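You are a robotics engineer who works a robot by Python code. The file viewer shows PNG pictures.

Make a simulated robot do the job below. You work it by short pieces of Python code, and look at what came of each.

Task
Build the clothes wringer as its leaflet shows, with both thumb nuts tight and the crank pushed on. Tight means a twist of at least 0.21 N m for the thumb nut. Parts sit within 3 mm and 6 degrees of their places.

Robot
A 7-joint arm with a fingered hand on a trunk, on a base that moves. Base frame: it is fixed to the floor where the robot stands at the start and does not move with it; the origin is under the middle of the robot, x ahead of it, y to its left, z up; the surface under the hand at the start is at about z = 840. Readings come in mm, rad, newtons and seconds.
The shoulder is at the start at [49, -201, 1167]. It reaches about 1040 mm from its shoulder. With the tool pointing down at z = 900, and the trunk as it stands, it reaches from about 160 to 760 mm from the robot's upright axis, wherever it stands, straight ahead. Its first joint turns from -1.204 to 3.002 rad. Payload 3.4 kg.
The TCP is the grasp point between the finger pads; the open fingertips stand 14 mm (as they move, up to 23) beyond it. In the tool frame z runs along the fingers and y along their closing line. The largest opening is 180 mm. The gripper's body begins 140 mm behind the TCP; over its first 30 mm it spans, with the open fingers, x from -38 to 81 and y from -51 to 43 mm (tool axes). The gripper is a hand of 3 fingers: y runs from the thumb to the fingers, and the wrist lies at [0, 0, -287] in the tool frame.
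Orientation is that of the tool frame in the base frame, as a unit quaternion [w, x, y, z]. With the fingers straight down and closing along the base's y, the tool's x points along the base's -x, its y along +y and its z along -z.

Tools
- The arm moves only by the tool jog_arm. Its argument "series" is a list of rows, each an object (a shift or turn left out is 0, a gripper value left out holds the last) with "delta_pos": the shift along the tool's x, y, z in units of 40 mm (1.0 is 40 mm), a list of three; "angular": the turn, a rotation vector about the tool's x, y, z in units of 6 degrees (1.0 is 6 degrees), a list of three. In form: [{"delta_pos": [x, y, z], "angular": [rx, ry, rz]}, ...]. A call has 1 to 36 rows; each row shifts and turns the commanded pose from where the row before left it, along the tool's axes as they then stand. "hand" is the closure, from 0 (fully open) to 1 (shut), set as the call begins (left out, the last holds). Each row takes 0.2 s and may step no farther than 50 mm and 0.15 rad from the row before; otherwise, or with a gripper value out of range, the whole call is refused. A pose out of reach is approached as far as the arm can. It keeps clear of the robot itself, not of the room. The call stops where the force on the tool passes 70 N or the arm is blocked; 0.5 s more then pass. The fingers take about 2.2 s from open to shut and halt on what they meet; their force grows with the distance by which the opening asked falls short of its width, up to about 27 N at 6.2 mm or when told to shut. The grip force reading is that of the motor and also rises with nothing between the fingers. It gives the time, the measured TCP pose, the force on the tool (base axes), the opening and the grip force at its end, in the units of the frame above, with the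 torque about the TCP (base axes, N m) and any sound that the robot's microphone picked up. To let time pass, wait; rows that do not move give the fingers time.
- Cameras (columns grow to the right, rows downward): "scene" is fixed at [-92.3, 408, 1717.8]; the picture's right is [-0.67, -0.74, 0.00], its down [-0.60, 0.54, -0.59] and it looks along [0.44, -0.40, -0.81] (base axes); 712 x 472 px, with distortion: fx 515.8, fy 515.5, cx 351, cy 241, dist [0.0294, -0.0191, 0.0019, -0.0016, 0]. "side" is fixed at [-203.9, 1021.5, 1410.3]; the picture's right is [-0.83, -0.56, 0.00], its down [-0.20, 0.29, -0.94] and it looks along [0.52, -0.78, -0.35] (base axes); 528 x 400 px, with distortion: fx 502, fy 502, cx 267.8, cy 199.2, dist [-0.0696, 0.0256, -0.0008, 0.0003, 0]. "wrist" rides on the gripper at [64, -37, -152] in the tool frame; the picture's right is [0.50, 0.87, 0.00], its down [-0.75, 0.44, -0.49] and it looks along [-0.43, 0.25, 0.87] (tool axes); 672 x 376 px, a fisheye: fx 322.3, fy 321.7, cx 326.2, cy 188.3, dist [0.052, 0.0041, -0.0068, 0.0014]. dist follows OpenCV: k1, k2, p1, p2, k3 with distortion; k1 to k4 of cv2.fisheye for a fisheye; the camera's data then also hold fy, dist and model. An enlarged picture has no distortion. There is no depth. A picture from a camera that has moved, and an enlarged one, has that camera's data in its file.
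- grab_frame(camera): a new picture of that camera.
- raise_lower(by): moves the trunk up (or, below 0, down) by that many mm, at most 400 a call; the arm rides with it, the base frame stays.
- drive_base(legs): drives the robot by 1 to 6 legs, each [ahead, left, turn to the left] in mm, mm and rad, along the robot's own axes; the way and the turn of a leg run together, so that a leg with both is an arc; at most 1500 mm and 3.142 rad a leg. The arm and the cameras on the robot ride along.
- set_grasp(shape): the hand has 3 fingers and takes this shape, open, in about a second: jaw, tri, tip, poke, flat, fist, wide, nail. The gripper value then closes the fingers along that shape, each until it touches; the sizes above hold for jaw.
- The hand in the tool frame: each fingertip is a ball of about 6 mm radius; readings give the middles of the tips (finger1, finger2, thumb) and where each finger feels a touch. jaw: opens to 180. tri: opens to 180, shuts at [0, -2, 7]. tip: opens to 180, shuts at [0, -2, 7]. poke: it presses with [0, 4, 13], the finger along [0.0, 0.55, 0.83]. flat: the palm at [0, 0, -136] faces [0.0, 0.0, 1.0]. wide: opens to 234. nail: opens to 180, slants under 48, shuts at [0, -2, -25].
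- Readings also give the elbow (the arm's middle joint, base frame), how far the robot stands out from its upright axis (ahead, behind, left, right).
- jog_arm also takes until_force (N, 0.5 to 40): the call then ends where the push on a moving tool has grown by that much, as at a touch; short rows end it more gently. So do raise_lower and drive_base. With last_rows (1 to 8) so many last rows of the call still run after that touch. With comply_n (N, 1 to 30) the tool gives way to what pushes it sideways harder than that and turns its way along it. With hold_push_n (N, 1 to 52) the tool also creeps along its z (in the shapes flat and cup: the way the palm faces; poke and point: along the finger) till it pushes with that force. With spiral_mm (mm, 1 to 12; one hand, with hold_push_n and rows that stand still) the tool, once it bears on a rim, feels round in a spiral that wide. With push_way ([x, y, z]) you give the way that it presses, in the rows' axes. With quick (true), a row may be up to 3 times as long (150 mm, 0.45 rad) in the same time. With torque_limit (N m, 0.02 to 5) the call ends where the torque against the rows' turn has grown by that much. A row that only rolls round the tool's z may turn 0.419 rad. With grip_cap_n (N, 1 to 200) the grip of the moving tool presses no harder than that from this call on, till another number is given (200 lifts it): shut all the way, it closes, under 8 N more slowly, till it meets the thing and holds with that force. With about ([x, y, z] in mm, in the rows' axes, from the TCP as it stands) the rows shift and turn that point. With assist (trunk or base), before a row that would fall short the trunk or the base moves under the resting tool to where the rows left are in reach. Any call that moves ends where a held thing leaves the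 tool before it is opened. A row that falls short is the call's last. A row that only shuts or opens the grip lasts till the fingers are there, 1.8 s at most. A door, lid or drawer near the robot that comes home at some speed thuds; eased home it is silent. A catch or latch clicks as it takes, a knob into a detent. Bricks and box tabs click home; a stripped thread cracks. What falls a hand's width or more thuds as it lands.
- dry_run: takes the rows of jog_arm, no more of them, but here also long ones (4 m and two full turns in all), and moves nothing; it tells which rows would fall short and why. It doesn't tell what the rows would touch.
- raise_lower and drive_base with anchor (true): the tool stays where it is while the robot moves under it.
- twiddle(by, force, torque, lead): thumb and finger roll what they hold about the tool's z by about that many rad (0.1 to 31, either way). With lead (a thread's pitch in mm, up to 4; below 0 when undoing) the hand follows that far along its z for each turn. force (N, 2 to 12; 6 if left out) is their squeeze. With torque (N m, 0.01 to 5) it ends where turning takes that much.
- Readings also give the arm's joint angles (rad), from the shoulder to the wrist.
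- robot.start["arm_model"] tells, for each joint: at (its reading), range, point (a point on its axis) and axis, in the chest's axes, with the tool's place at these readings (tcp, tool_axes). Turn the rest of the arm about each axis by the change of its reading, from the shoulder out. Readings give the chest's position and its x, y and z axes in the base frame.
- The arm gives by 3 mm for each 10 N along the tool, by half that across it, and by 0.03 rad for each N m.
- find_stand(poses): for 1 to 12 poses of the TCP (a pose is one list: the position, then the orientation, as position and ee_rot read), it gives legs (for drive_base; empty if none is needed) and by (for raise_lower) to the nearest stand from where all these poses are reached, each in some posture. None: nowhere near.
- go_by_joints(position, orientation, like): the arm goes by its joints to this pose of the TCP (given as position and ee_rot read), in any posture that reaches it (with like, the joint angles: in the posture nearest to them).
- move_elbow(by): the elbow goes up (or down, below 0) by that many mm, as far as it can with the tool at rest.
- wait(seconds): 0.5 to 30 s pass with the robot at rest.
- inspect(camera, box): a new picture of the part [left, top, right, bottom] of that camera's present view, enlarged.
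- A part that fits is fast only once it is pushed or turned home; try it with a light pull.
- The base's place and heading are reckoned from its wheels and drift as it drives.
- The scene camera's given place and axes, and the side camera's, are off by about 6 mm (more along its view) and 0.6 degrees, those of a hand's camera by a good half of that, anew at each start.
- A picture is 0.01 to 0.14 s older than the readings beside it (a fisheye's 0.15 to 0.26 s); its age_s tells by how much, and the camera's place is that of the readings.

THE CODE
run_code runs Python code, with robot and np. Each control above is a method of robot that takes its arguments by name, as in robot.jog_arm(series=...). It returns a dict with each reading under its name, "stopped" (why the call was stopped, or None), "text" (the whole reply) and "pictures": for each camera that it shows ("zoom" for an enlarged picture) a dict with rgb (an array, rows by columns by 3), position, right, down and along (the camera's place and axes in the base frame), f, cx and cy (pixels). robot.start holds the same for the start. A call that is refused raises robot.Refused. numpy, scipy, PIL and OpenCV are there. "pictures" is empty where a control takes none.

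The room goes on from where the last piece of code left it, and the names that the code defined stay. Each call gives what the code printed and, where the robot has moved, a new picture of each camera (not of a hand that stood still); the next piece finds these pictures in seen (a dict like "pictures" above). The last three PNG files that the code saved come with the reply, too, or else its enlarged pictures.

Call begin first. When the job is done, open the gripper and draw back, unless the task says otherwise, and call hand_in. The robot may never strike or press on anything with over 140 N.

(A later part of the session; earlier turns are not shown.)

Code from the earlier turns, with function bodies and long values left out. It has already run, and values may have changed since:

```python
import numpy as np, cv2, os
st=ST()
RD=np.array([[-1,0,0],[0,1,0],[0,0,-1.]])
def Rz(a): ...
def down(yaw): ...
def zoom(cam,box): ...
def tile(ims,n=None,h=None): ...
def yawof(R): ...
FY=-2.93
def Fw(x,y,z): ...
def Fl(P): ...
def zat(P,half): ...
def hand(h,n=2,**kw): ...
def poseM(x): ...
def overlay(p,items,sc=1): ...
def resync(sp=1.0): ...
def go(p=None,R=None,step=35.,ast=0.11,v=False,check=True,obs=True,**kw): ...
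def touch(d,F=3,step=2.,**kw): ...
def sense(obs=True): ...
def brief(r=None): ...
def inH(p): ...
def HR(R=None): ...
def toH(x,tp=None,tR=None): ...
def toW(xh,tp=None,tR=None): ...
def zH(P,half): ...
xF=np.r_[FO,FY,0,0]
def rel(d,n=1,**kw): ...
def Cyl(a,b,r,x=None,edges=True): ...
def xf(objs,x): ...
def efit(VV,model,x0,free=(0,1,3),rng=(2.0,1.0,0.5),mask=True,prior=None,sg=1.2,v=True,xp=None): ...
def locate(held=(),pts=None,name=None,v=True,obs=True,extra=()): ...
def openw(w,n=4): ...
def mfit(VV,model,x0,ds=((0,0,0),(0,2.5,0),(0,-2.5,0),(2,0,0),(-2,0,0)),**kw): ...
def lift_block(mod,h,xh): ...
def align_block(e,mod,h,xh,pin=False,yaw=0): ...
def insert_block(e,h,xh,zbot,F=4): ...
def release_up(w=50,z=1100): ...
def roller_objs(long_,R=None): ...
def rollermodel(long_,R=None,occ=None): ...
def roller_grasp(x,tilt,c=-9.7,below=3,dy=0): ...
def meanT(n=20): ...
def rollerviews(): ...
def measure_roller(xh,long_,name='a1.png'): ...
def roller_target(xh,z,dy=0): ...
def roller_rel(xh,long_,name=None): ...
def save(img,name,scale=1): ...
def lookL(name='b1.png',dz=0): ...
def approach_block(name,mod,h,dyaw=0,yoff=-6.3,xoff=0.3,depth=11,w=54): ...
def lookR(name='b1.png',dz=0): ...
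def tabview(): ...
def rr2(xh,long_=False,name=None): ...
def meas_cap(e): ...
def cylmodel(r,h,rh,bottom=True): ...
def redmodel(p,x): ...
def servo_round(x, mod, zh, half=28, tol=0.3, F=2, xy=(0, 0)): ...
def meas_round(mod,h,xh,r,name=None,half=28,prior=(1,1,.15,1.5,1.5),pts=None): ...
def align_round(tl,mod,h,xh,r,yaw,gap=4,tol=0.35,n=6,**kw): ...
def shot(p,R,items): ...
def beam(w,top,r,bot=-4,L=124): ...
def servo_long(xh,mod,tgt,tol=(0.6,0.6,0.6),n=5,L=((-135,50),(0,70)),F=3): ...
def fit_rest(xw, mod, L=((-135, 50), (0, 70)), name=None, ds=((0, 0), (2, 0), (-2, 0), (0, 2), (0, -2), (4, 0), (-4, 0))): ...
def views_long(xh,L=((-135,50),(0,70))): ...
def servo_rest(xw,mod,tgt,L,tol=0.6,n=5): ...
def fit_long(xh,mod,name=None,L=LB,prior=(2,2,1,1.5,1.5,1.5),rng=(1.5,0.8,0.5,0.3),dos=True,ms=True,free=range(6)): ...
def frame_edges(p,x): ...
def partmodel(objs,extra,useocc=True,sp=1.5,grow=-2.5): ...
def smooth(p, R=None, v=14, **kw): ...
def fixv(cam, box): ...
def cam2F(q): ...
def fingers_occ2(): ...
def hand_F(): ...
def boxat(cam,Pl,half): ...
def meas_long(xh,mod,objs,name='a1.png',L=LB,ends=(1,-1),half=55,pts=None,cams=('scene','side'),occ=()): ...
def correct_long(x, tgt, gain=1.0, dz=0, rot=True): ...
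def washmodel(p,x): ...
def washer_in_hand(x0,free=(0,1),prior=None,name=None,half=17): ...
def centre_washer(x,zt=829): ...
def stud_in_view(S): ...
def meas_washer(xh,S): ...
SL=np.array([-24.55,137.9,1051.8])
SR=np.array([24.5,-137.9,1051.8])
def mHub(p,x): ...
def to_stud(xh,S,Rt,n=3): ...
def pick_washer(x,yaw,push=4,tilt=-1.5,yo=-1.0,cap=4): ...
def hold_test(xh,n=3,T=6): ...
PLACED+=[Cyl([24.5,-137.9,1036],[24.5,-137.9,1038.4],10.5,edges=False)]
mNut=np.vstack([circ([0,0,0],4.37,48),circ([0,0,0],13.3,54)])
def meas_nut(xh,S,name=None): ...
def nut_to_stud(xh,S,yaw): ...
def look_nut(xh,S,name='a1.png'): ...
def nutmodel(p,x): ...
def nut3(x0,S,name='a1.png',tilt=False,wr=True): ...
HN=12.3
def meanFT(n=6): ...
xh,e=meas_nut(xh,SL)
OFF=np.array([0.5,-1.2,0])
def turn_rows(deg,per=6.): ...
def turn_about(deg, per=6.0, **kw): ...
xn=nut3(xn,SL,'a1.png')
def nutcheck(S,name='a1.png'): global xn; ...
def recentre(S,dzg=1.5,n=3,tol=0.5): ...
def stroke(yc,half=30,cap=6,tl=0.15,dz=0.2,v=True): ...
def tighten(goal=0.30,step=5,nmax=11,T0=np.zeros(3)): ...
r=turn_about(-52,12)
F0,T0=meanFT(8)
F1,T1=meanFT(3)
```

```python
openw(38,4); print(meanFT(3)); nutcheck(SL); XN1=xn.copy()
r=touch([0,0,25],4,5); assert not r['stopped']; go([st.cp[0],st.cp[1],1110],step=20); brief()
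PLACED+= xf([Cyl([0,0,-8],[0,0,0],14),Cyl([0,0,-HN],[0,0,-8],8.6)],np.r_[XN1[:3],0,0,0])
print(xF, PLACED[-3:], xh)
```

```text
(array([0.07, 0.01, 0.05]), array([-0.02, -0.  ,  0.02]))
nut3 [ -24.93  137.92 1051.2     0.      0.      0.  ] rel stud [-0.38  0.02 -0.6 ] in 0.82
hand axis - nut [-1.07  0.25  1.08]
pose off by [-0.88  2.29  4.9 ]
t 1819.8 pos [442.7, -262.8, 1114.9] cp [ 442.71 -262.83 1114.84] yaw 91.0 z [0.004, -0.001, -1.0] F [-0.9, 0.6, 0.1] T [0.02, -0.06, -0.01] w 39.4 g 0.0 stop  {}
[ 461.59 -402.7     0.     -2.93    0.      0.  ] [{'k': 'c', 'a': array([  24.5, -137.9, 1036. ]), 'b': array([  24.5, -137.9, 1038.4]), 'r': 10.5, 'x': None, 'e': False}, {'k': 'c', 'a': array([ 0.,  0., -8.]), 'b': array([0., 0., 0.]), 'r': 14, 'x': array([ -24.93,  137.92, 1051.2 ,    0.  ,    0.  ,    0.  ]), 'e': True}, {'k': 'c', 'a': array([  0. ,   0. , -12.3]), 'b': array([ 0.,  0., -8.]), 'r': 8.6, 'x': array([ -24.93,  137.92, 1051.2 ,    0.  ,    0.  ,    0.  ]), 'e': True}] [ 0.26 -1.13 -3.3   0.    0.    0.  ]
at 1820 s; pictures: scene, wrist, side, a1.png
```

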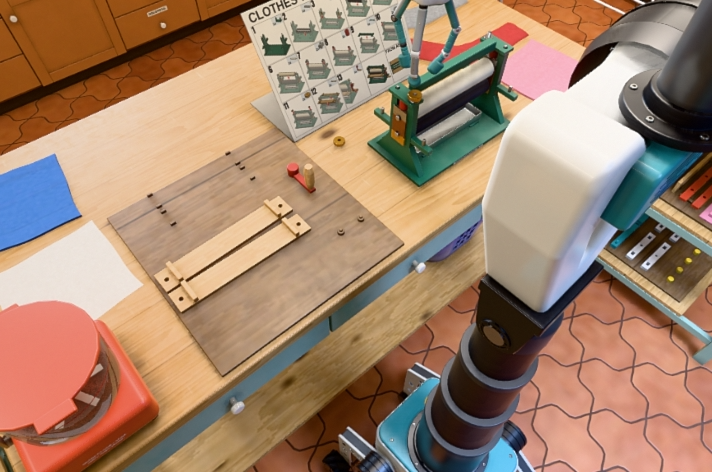

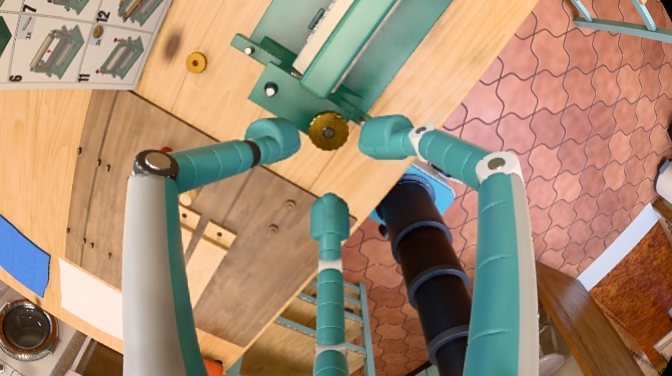

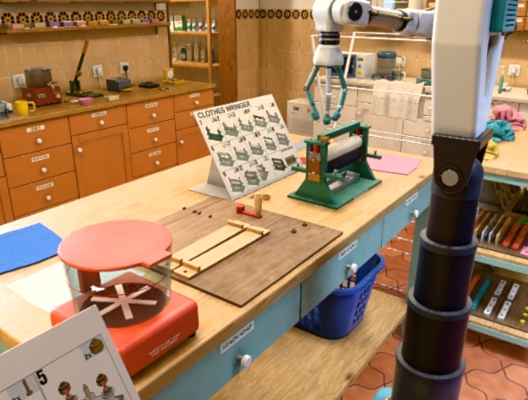

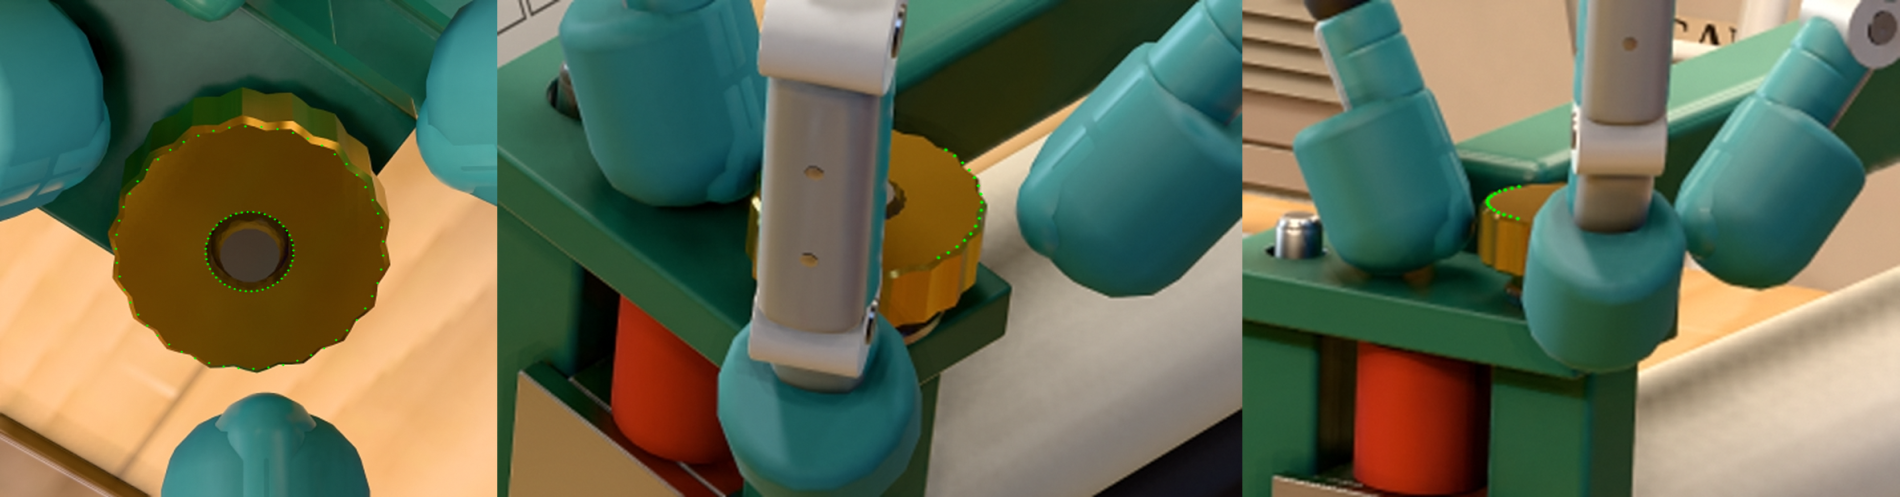

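```python
st.load=np.zeros(3)
go([560,-195,1110],down(60),step=25); go([600,-200,1110],down(38),step=25); openw(46,2)
r=touch([0,0,-110],5,10); assert not r['stopped'],r['text']; print(st.r['elbow'])
r=touch([9.4,-2.3,-90],4,8); assert not r['stopped'],r['text']; brief(); print(st.r['elbow'])
sense(); xw=np.array([609.4,-202.3,852,0,0,0.]); z=zat(xw[:3],30)
xw=mfit([z],mNut,xw,free=(0,1),rng=(2,1.0,0.5)); print(xw)
save(tile([overlay(z,[(mNut,xw)])],1,700),'a1.png')
```

```text
[314.4, -431.5, 1303.3]
t 1832.8 pos [610.0, -202.6, 911.8] cp [ 610.72 -201.86  909.67] yaw 37.8 z [0.001, 0.003, -1.0] F [-0.1, 0.4, -0.1] T [0.0, -0.01, -0.01] w 47.3 g 0.1 stop  {}
[314.4, -408.5, 1262.6]
mfit [ 609.15 -203.06  852.      0.      0.      0.  ] score 8.7 in 0.69
[ 609.15 -203.06  852.      0.      0.      0.  ]
at 1833 s; pictures: scene, wrist, side, a1.png
```

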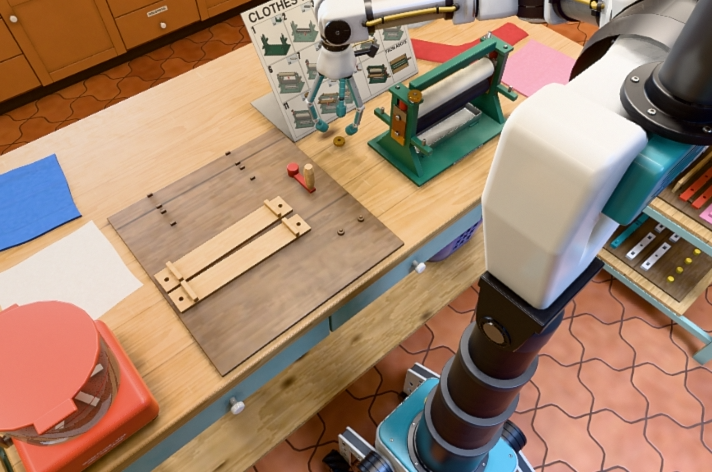

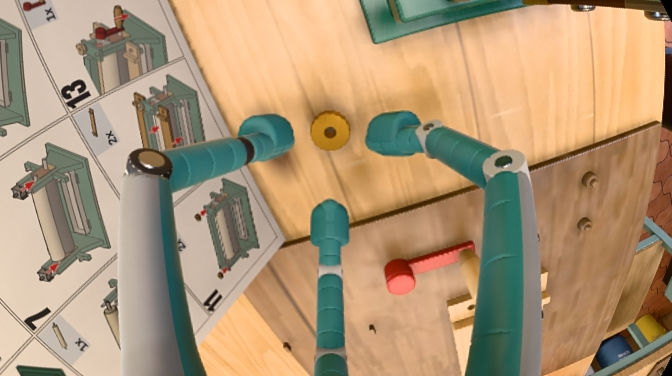

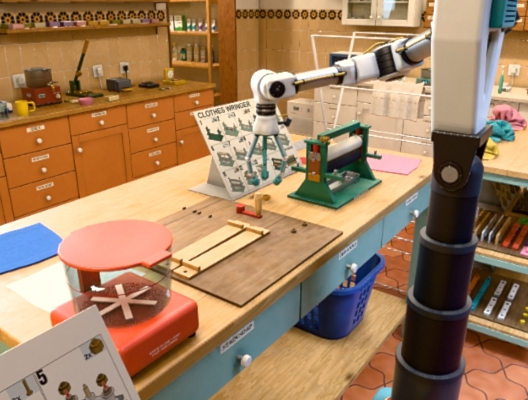

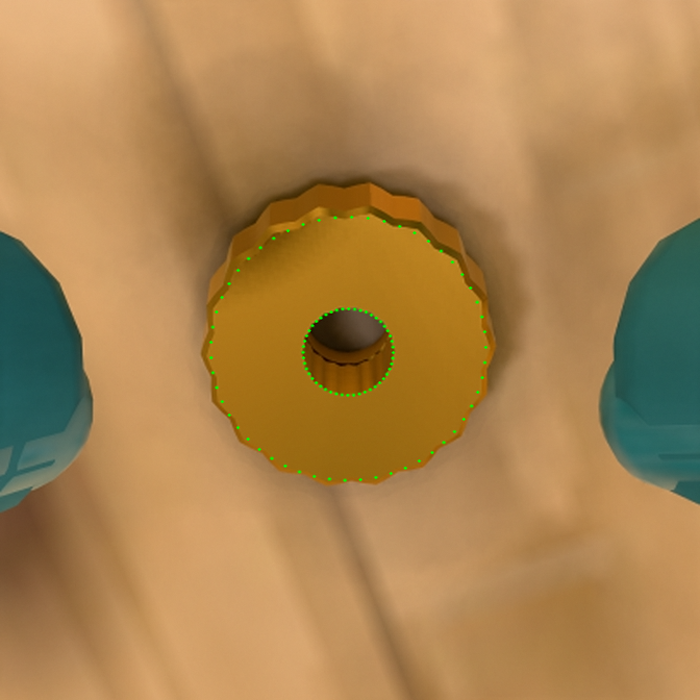

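```python
openw(42,2)
tgt=xw[:3]-st.cR@OFF+(st.cp-st.fp)*[1,1,0]; tgt[2]=875
go(tgt,step=10,obs=False); r=touch([0,0,-15.5],2,2.5); assert not r['stopped'],r['text']
offH=RD@OFF
for it in range(4):
    sense(obs=False); xh=np.r_[offH[:2],toH(xw)[2],0,0,0]; z=inH(zH([0,0,xh[2]-3],26))
    xh=mfit([z],mNut,xh,free=(0,1),rng=(1.2,0.6,0.3)); e=np.r_[xh[:2]-offH[:2],0]; print(st.fp,st.p,e)
    if np.abs(e).max()<0.6: break
    go(st.cp+HR()@e*0.8,obs=False)
r=touch([0,0,-6],1.5,1); brief()
if r['stopped']: rel([0,0,1.0])
print(meanFT(2)); sense(obs=False); print(st.fp)
xh[2]=toH(xw)[2]; z=inH(zH([0,0,xh[2]-3],26)); xh=mfit([z],mNut,xh,free=(0,1),rng=(1.2,0.6,0.3)); save(tile([overlay(z,[(mNut,xh)])],1,700),'a1.png')
```

```text
mfit [-1.3  -1.6  -7.89  0.    0.    0.  ] score 7.5 in 0.87
[ 608.63 -200.62  859.9 ] [ 609.4 -201.1  859.9] [-0.8 -0.4  0. ]
mfit [-0.22 -0.95 -8.06  0.    0.    0.  ] score 7.3 in 0.82
[ 608.43 -200.6   860.06] [ 609.1 -201.   859.9] [0.28 0.25 0.  ]
t 1840.3 pos [610.4, -201.1, 853.7] cp [ 608.77 -202.69  853.5 ] yaw 37.7 z [0.001, 0.003, -1.0] F [-0.7, 0.6, 0.8] T [-0.03, 0.02, 0.0] w 42.5 g 0.0 stop  {'touch': [None, [-23.6, 13.9, 14.1], None]}
(array([-0.13,  0.3 ,  0.76]), array([ 0.01, -0.02, -0.01]))
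[ 609.66 -201.68  853.49]
mfit [-1.07 -1.14 -1.49  0.    0.    0.  ] score 7.8 in 0.91
at 1842 s; pictures: scene, wrist, side, a1.png
```

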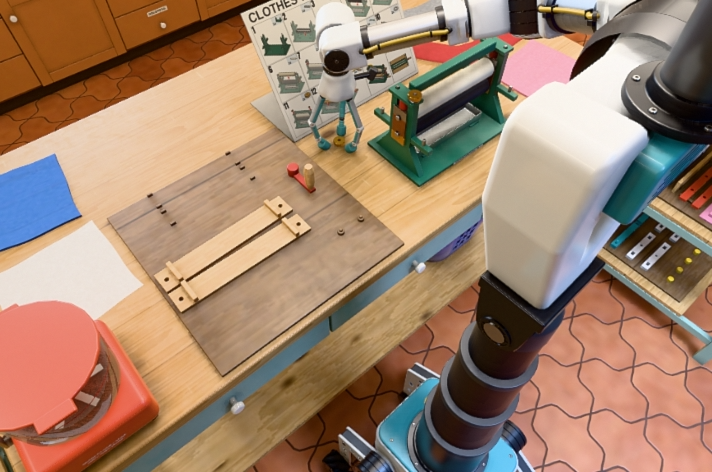

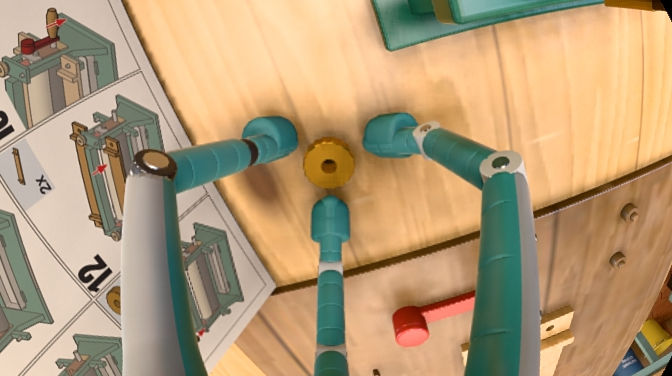

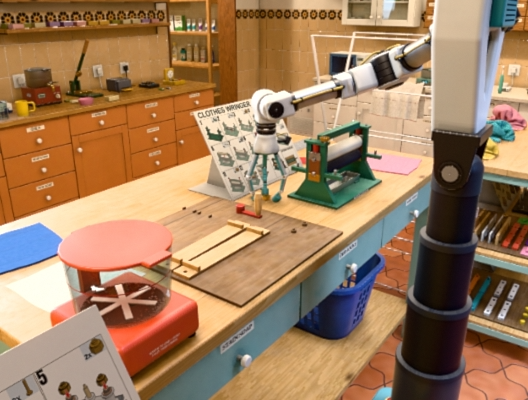

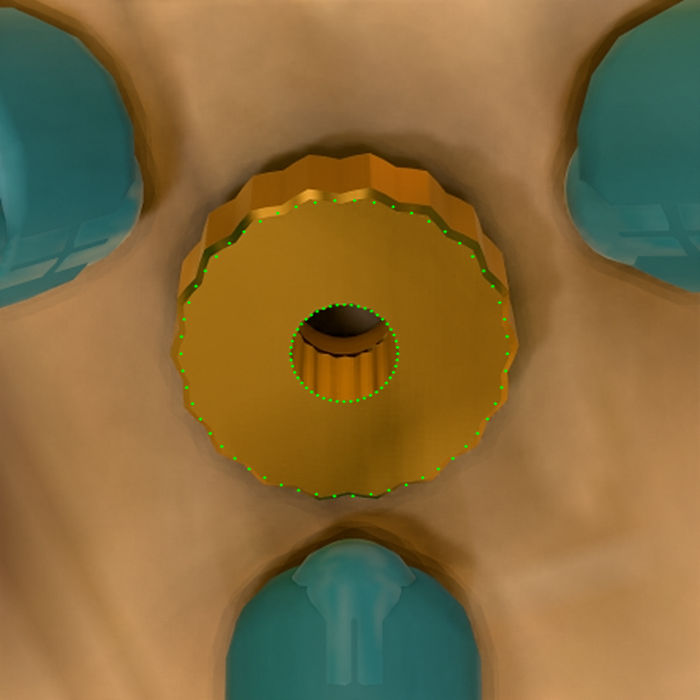

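```python
rel([0,0,1.3]); hand(1,7,grip_cap_n=6); brief(); print(st.r['fingertips'])
sense(obs=False); xh[2]=toH(xw)[2]; z0=inH(zH([0,0,-4],26)); xh=mfit([z0],mNut,xh,free=(0,1),rng=(1.2,0.6,0.3))
go(st.cp+[0,0,40],step=8); brief(); sense(); z=inH(zH([0,0,-4],26)); x2=efit([z],mNut,xh,free=(0,1,2,4,5),rng=(0.9,0.5,0.3),prior=[1,1,.3,2,2])
save(tile([overlay(z0,[(mNut,xh)]),overlay(z,[(mNut,x2)]),zoom('side',[240,165,300,215])['rgb']],3,620),'a1.png')
```

```text
t 1844.9 pos [608.8, -201.6, 856.4] cp [ 608.77 -202.69  854.8 ] yaw 37.7 z [0.003, 0.003, -1.0] F [0.01, -0.08, -0.1] T [0.03, 0.0, 0.04] w 23.2 g 3.9 stop  {'touch': [[13.8, 7.1, 6.8], [-10.5, 7.1, 7.2], [0.5, -13.7, 6.7]]}
[[16.0, 8.3, 6.9], [-15.6, 8.2, 6.7], [0.4, -17.6, 7.1]]
mfit [-0.93  0.78 -3.62  0.    0.    0.  ] score 7.9 in 0.80
t 1846.9 pos [610.1, -201.8, 894.6] cp [ 609.77 -202.02  894.65] yaw 37.8 z [0.003, 0.003, -1.0] F [-0.5, -0.8, -0.8] T [-0.05, -0.02, 0.0] w 23.8 g 4.1 stop  {'touch': [[12.9, 6.6, 7.3], [-10.5, 8.6, 6.5], [1.0, -12.6, 6.7]]}
fit [-1.13  0.64 -3.5   0.    1.39 -2.5 ] n 90 med 0.09 in 0.81
at 1847 s; pictures: scene, wrist, side, a1.png
```

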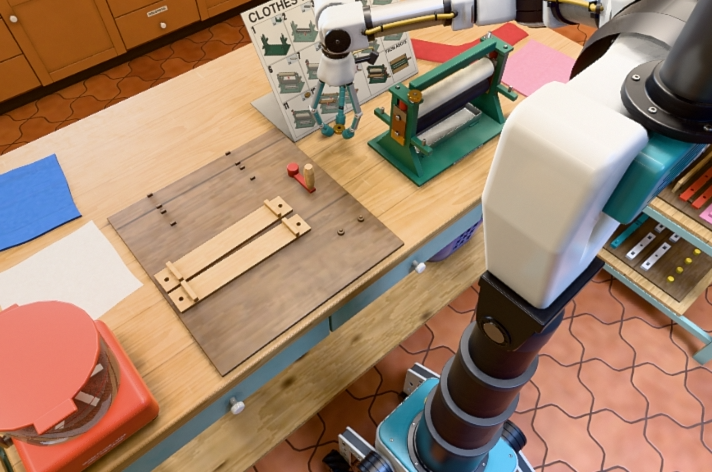

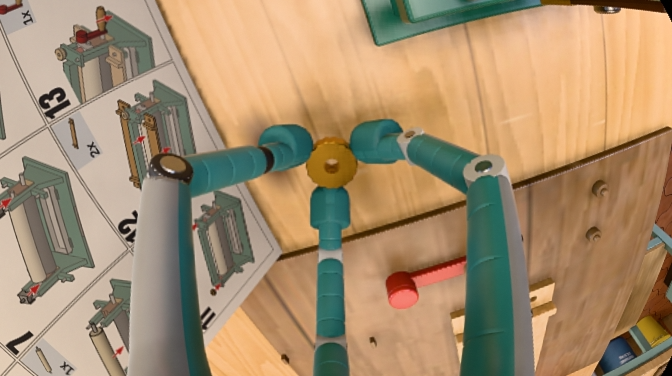

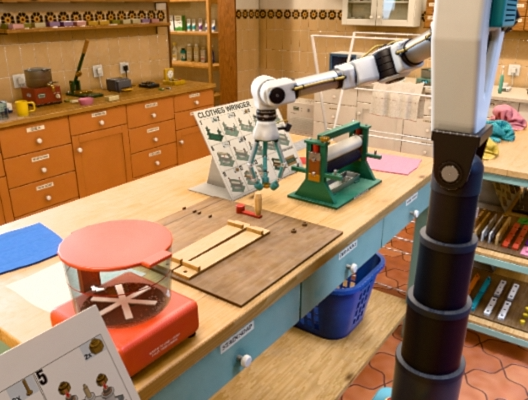

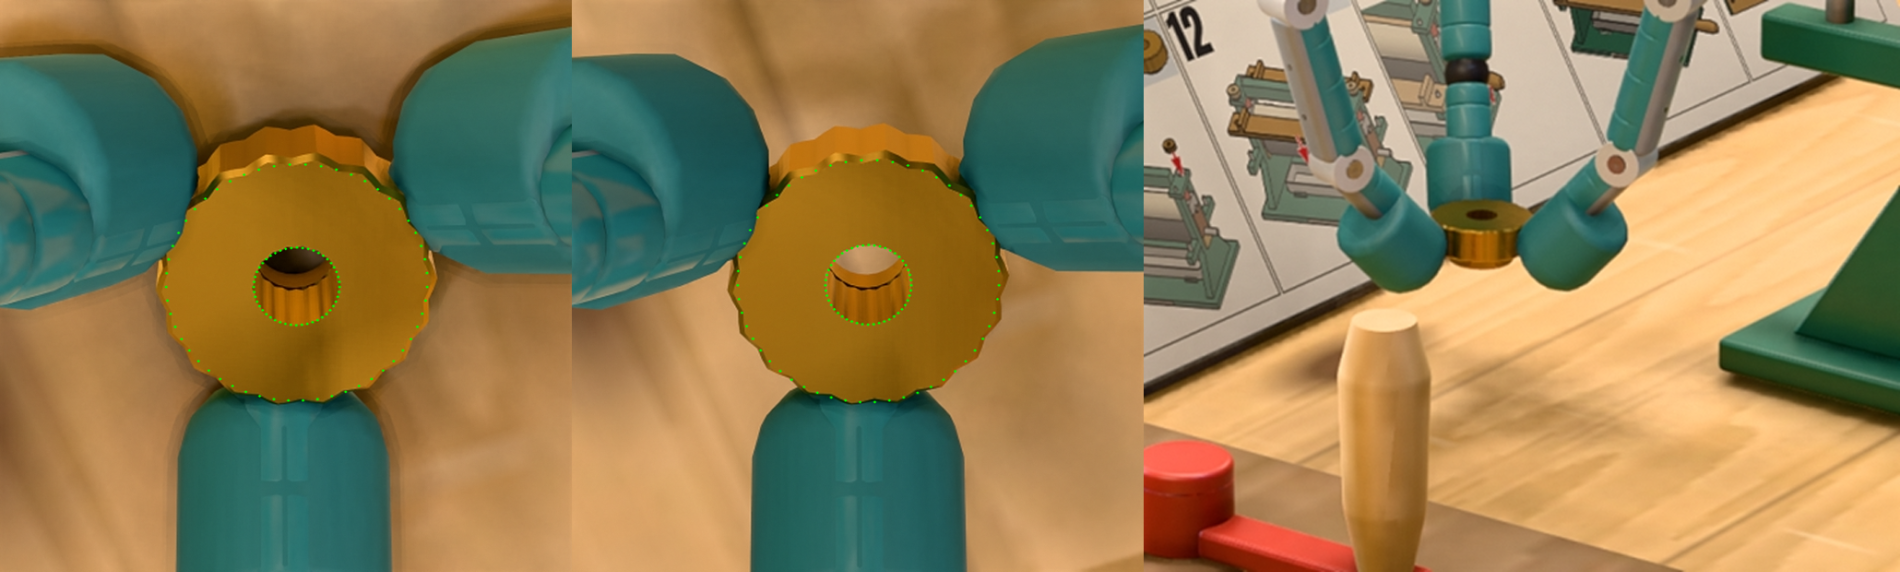

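```python
xh=np.r_[x2[:3],0,0,0]
go([600,-200,1000],step=20); go([590,-200,1110],step=20)
R=down(66); p=Fw(*SR)-HR(R)@(xh[:3]-[0,0,HN])
go([520,-300,1112],down(50),step=20); go([p[0],p[1],1112],R,step=20); go(p+[0,0,14],step=12); brief()
xh,e=meas_nut(xh,SR)
t,Rr=poseM(toW(xh)); xn=nut3(np.r_[Fl(t),0,0,0],SR,'a1.png',tilt=True); print(st.r['joint angles'])
```

```text
t 1857.3 pos [480.3, -539.1, 1082.0] cp [ 480.21 -539.84 1081.83] yaw 66.3 z [0.001, -0.002, -1.0] F [0.3, 0.3, -0.8] T [-0.01, -0.03, 0.03] w 23.4 g 4.2 stop  {'touch': [[12.9, 7.6, 6.4], [-10.5, 7.7, 7.3], [0.4, -12.2, 7.2]]}
fit [-0.84  0.66  0.3   0.02  0.05 -0.05] n 1080 med 0.22 in 0.52
nut [-1.04  0.81 -3.5 ] 0.8913043478260869 bottom err [ 1.05  2.35 14.26] tilt [-0.18  0.17]
nut3 [  25.13 -136.04 1079.21    0.     -1.77   -0.18] rel stud [ 0.63  1.86 27.41] in 0.65
[1.169, 1.4, -1.213, 1.803, 1.487, -1.548, -2.335]
at 1858 s; pictures: scene, wrist, side, a1.png
```

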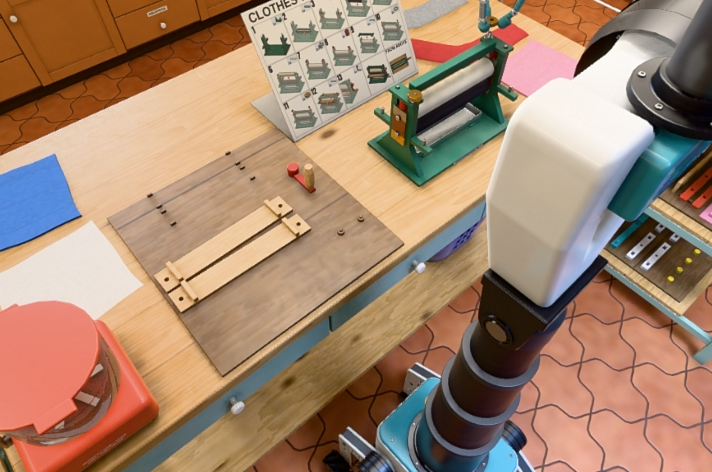

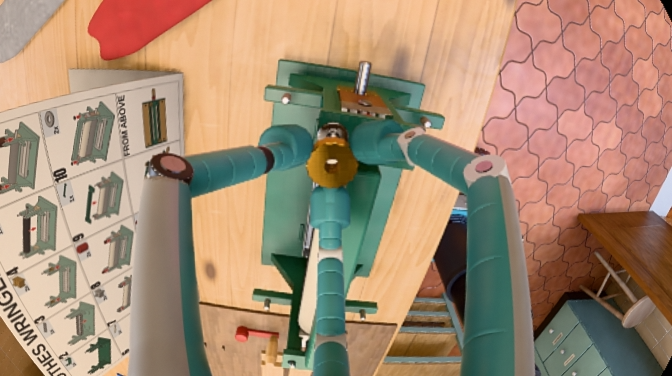

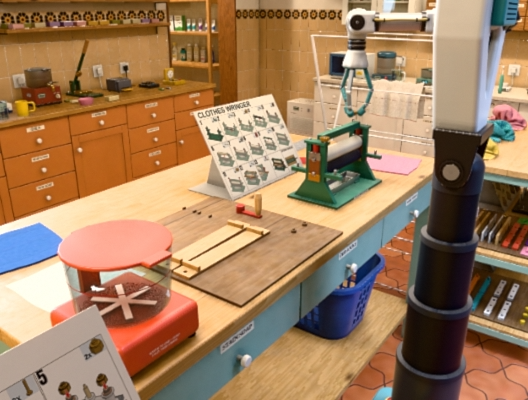

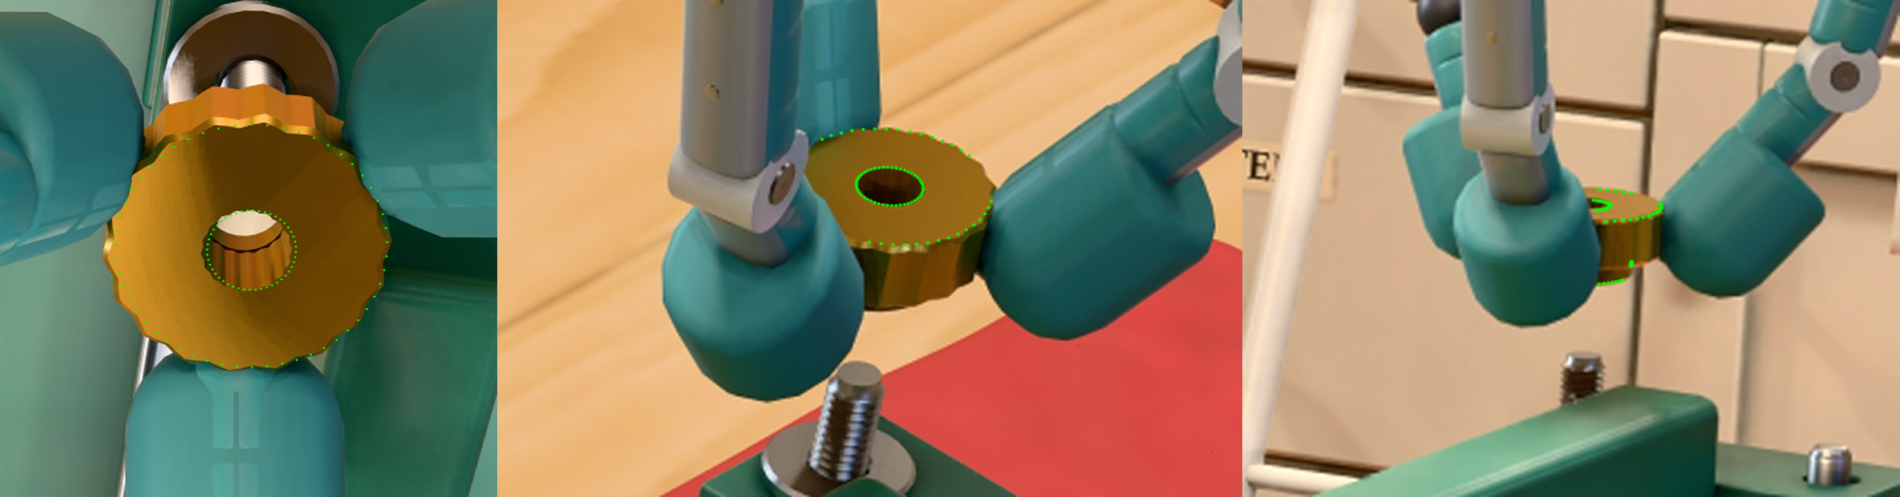

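```python
def nutpos(S,name='a1.png'):
    global xh,xn
    xh,e=meas_nut(xh,S); t,Rr=poseM(toW(xh)); xn=nut3(np.r_[Fl(t),0,0,0],S,name); return (e+xn[:3]-S-[0,0,HN])/2
go(st.cp-Rz(FY)@[0.7,1.9,10],step=5,obs=False)
for it in range(5):
    e=nutpos(SR); print('e',e)
    if np.abs(e[:2]).max()<0.4: break
    go(st.cp-Rz(FY)@np.r_[e[:2]*0.75,max(0,(e[2]-2.5)*0.5)],obs=False)
```

```text
fit [-0.95 -0.    0.14  0.03  0.03 -0.04] n 1038 med 0.24 in 0.51
nut [-1.05  0.62 -3.5 ] 0.8620689655172413 bottom err [1.08 0.23 4.94] tilt [-0.23  0.13]
nut3 [  25.06 -137.95 1069.62    0.      0.      0.  ] rel stud [ 0.56 -0.05 17.82] in 0.60
e [0.82 0.09 5.23]
fit [-0.51  0.45  0.23 -0.    0.   -0.09] n 987 med 0.28 in 0.47
nut [-1.06  0.61 -3.5 ] 0.8764044943820225 bottom err [ 0.66 -1.53  3.44] tilt [-0.21  0.12]
nut3 [  25.21 -139.49 1067.97    0.      0.      0.  ] rel stud [ 0.71 -1.59 16.17] in 0.70
e [ 0.68 -1.56  3.65]
fit [-0.95 -0.01  0.24 -0.02  0.04 -0.02] n 1046 med 0.23 in 0.52
nut [-1.05  0.62 -3.5 ] 0.8636363636363636 bottom err [-0.4   1.08  2.57] tilt [-0.21  0.15]
nut3 [  23.47 -137.43 1068.09    0.      0.      0.  ] rel stud [-1.03  0.47 16.29] in 0.62
e [-0.71  0.77  3.28]
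fit [-1.16  0.03  0.25  0.01  0.02 -0.07] n 1049 med 0.24 in 0.53
nut [-1.09  0.6  -3.5 ] 0.8837209302325582 bottom err [0.19 0.27 2.22] tilt [-0.21  0.19]
nut3 [  23.96 -138.04 1067.3     0.      0.      0.  ] rel stud [-0.54 -0.14 15.5 ] in 0.66
e [-0.17  0.06  2.71]
at 1862 s; pictures: scene, wrist, side, a1.png
```

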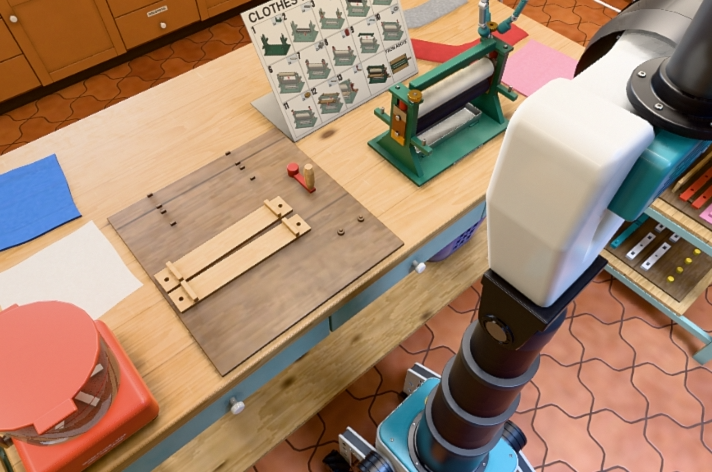

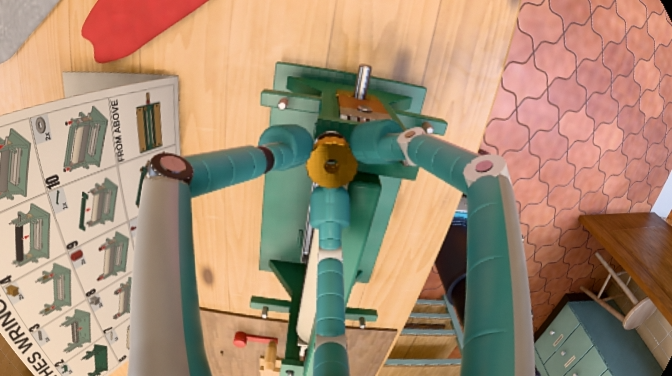

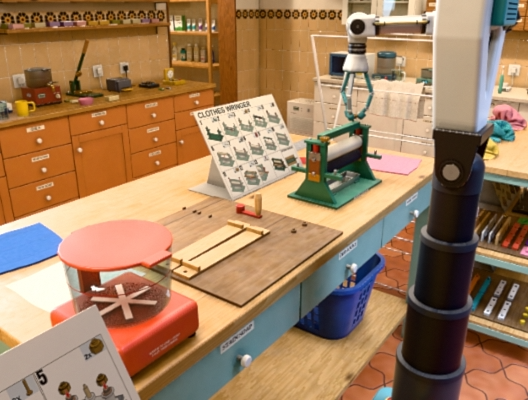

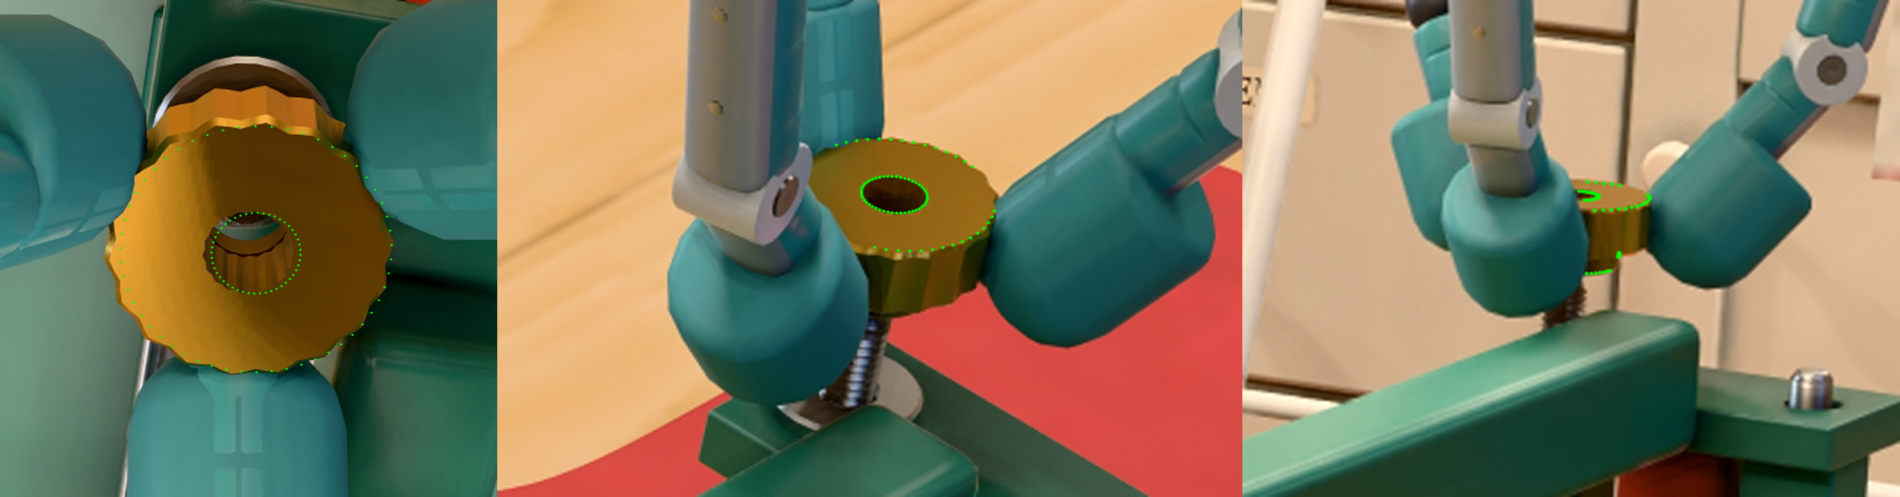

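```python
r=touch([0,0,-13],2.0,0.8); brief(); print(meanFT(3))
sense(False); z=inH(zH([0,0,-4],22)); locate(xf([Cyl([0,0,-8],[0,0,0],14)],xh),pts=[(Fw(SR[0]*0.5,SR[1],1040),45),(Fw(0,SR[1]*0.9,930),125)],obs=False)
t,Rr=poseM(toW(xh)); xn=nut3(np.r_[Fl(t),0,0,0],SR,'a1.png',tilt=True); print(Fl(st.fp), st.r['fingertips'])
```

```text
t 1865.8 pos [480.1, -540.7, 1058.7] cp [ 480.15 -540.59 1058.7 ] yaw 66.3 z [0.001, -0.002, -1.0] F [-1.3, 0.9, -1.0] T [-0.02, 0.0, -0.01] w 23.6 g 4.0 stop stopped in row 16: the force on the tool changed by as much  {'touch': [[13.4, 7.1, 7.2], [-10.2, 8.0, 6.8], [0.5, -11.9, 6.8]]}
(array([-0.86,  0.4 , -1.33]), array([-0.01,  0.01,  0.01]))
fit [-0.83  0.21  0.27  0.04  0.09  0.02] n 1059 med 0.25 in 0.50
nut3 [  24.34 -137.46 1056.1     0.     -0.56    0.15] rel stud [-0.16  0.44  4.3 ] in 0.77
[  25.61 -136.27 1058.41] [[15.6, 8.9, 6.5], [-15.4, 9.8, 6.6], [0.4, -17.6, 7.1]]
at 1868 s; pictures: scene, wrist, side, a1.png
```

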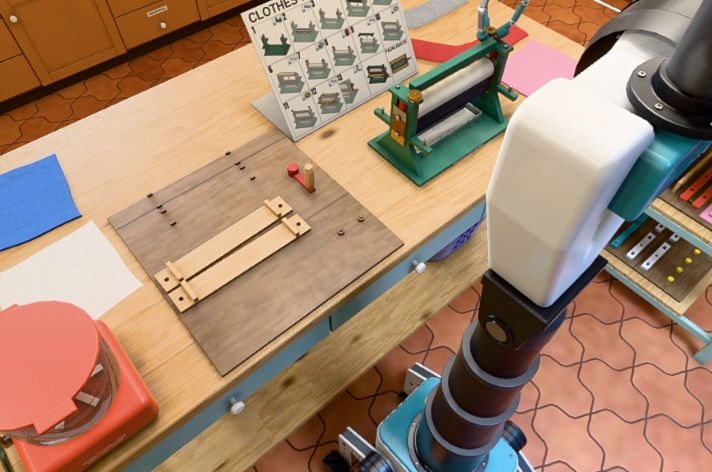

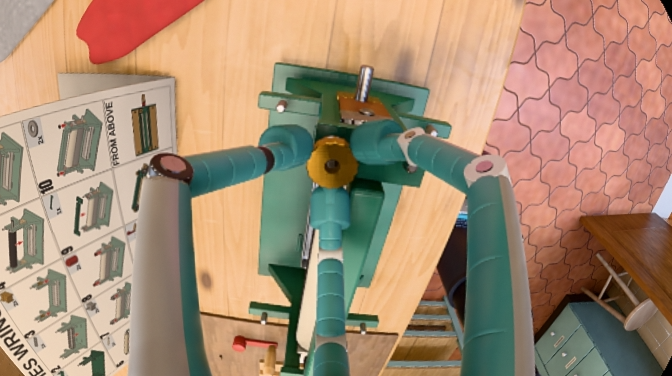

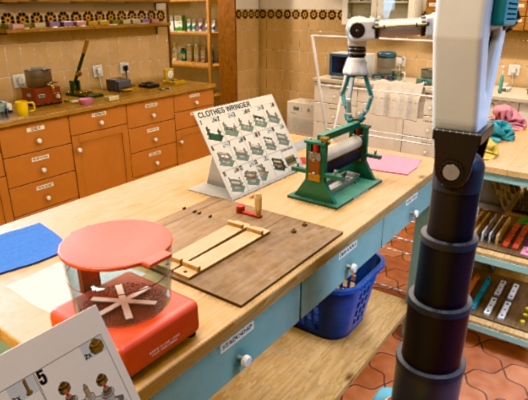

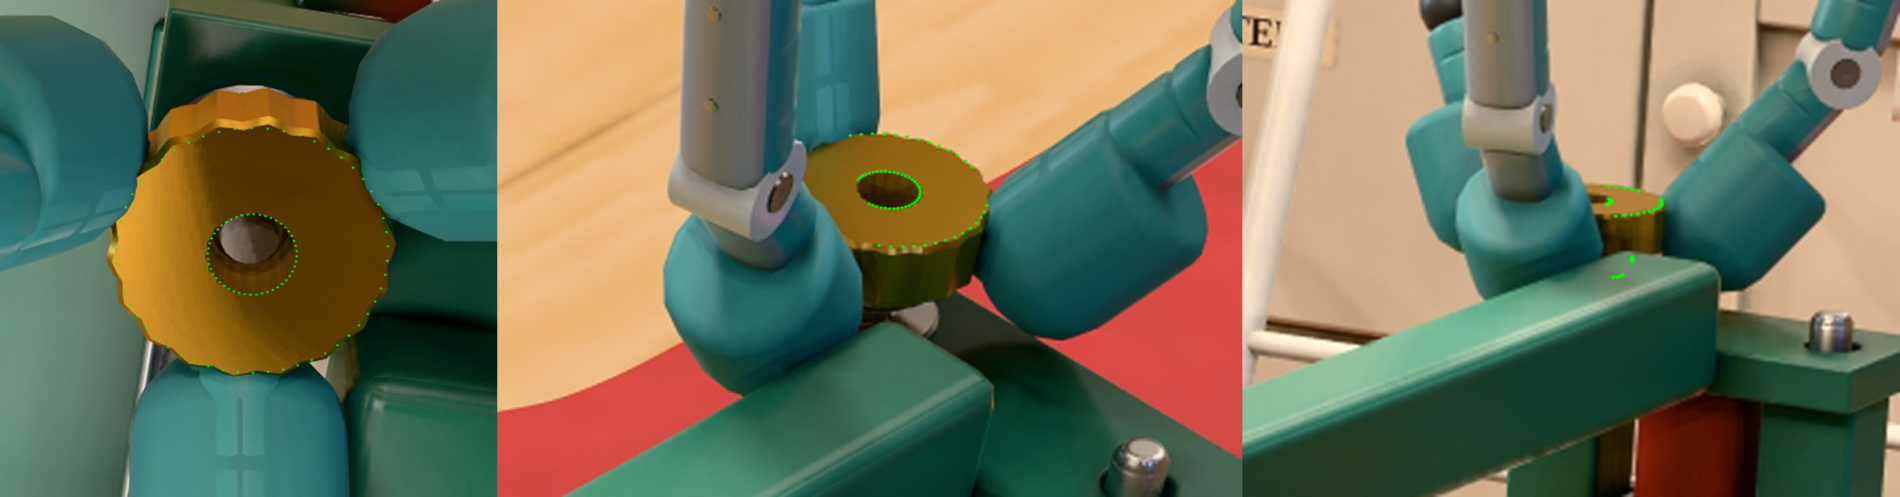

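```python
resync(); OFF0=OFF.copy(); OFF=np.array([1.0,0.6,0])
rel([0,0,-1.0]); print(meanFT(2))
r=turn_about(58,6,torque_limit=0.15); brief(); print(meanFT(2))
OFF=np.array([0.5,-0.5,0])
openw(37,3); resync(); nutcheck(SR); brief()
```

```text
(array([0.21, 0.12, 0.45]), array([-0.02,  0.02,  0.01]))
t 1871.7 pos [479.9, -541.3, 1057.8] cp [ 480.03 -541.92 1057.7 ] yaw 8.3 z [-0.0, 0.002, -1.0] F [1.3, 0.3, -1.1] T [0.02, -0.02, 0.02] w 23.6 g 4.3 stop  {'touch': [[12.2, 7.5, 7.1], [-10.2, 7.5, 7.3], [1.0, -13.2, 7.2]]}
(array([ 1.07, -0.62, -0.6 ]), array([ 0.02, -0.02,  0.04]))
nut3 [  24.01 -137.37 1056.23    0.      0.      0.  ] rel stud [-0.49  0.53  4.43] in 0.84
hand axis - nut [ 0.57 -0.86  1.46]
t 1875.0 pos [478.4, -542.9, 1058.3] cp [ 479.5 -541.4 1057.6] yaw 8.1 z [-0.0, 0.002, -1.0] F [0.17, -0.88, 0.16] T [-0.04, 0.01, 0.06] w 37.5 g 0.0 stop  {'touch': [[27.0, 20.8, 6.1], None, None]}
at 1875 s; pictures: scene, wrist, side, a1.png
```

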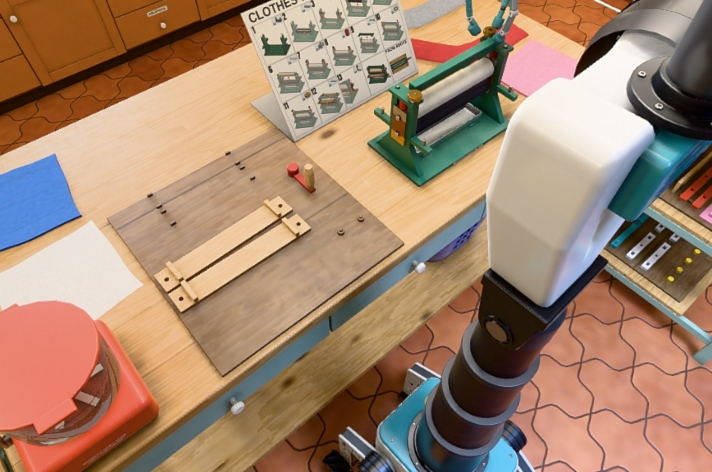

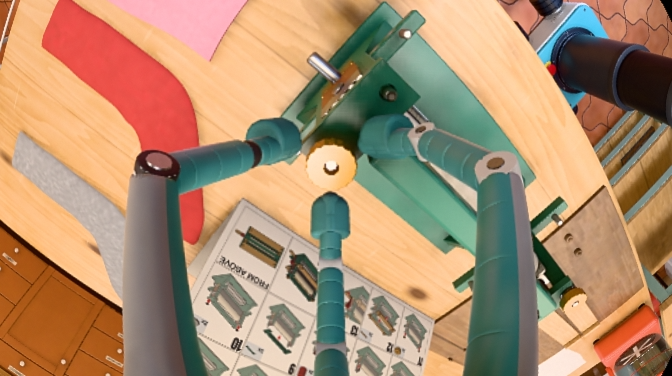

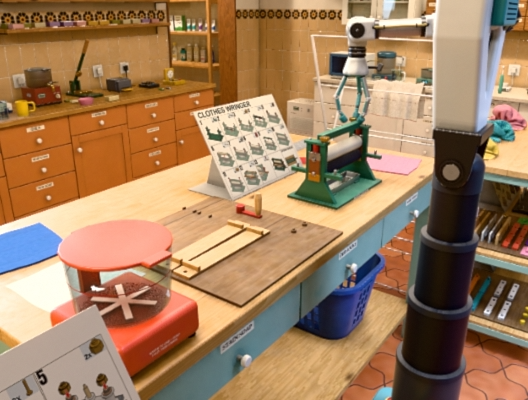

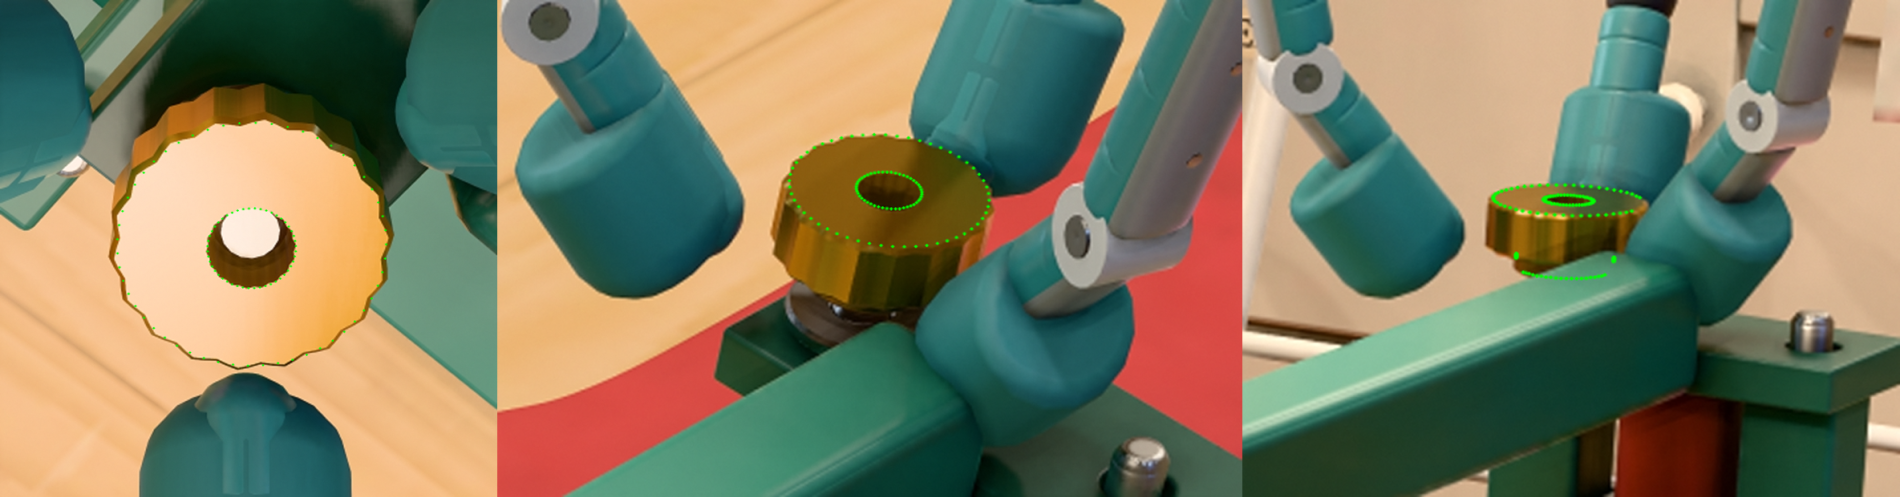

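```python
r=turn_about(-30,8); go(st.cp+Rz(FY)@[-0.4,0.6,0.7],obs=False); nutcheck(SR)
_st=stroke
def stroke(yc,half=30,cap=6,tl=0.15,dz=0.2,v=True):
    if st.r['width']<35: openw(36,2)
    t0=st.r.get('touch')
    back=((yc+half-yawof(st.cR))+180)%360-180
    r=turn_about(-back,12); assert not r['stopped'],r['text']
    t1=r.get('touch'); f0=np.array(r['contact_force'])
    hand(1,5,grip_cap_n=cap)
    f1=np.array(st.r['mean force']); w1=st.r['width']; span=2*half
    r=turn_about(span,6,torque_limit=tl)
    if r['stopped']: resync()
    if v: print(t0,t1,'grip',f1,'w',w1,'| end',r['position'],'yaw %.1f'%yawof(st.R),'F',r['contact_force'],'T',r['wrist_torque'],r['finger_force'],r['stopped'],[r[k] for k in r if 'sound' in k or 'heard' in k])
    return r
for i in range(7):
    r=stroke(42,27)
    if r['stopped']: break
openw(36,3); nutcheck(SR)
```

```text
nut3 [  24.34 -137.48 1056.19    0.      0.      0.  ] rel stud [-0.16  0.42  4.39] in 0.70
hand axis - nut [ 0.65 -0.46  2.19]
None None grip [0.   0.45 0.11] w 23.6 | end [479.1, -540.7, 1060.6] yaw 14.8 F [1.1, 1.0, 0.1] T [-0.01, -0.02, 0.03] 5.2 None []
None None grip [ 0.45 -0.59  0.09] w 21.1 | end [478.8, -542.0, 1056.9] yaw 14.9 F [0.4, 1.2, 0.6] T [0.01, -0.03, 0.04] 4.4 None []
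None None grip [ 0.52 -0.1   0.01] w 21.7 | end [478.8, -541.6, 1057.5] yaw 14.9 F [0.0, -1.3, 1.2] T [0.01, -0.02, 0.04] 4.8 None []
None None grip [ 0.3  -0.2   0.16] w 23.8 | end [479.8, -542.4, 1058.1] yaw 14.7 F [-0.5, -1.4, 0.9] T [0.03, 0.0, 0.04] 4.3 None []
None None grip [0.34 0.19 0.23] w 23.1 | end [479.9, -541.5, 1058.5] yaw 14.9 F [0.7, 0.3, 0.3] T [0.01, 0.02, 0.05] 6.6 None []
None None grip [0.19 0.19 0.  ] w 22.8 | end [479.6, -542.2, 1057.4] yaw 15.1 F [-0.4, 1.4, -0.2] T [0.04, 0.0, -0.01] 6.6 None []
None None grip [-0.37  0.26 -0.04] w 22.9 | end [479.1, -542.5, 1058.2] yaw 14.8 F [-2.4, 1.1, 0.2] T [0.02, 0.02, 0.03] 5.9 None []
nut3 [  24.33 -137.4  1054.95    0.      0.      0.  ] rel stud [-0.17  0.5   3.15] in 0.70
hand axis - nut [ 0.82 -1.05  3.27]
at 1928 s; pictures: scene, wrist, side, a1.png
```

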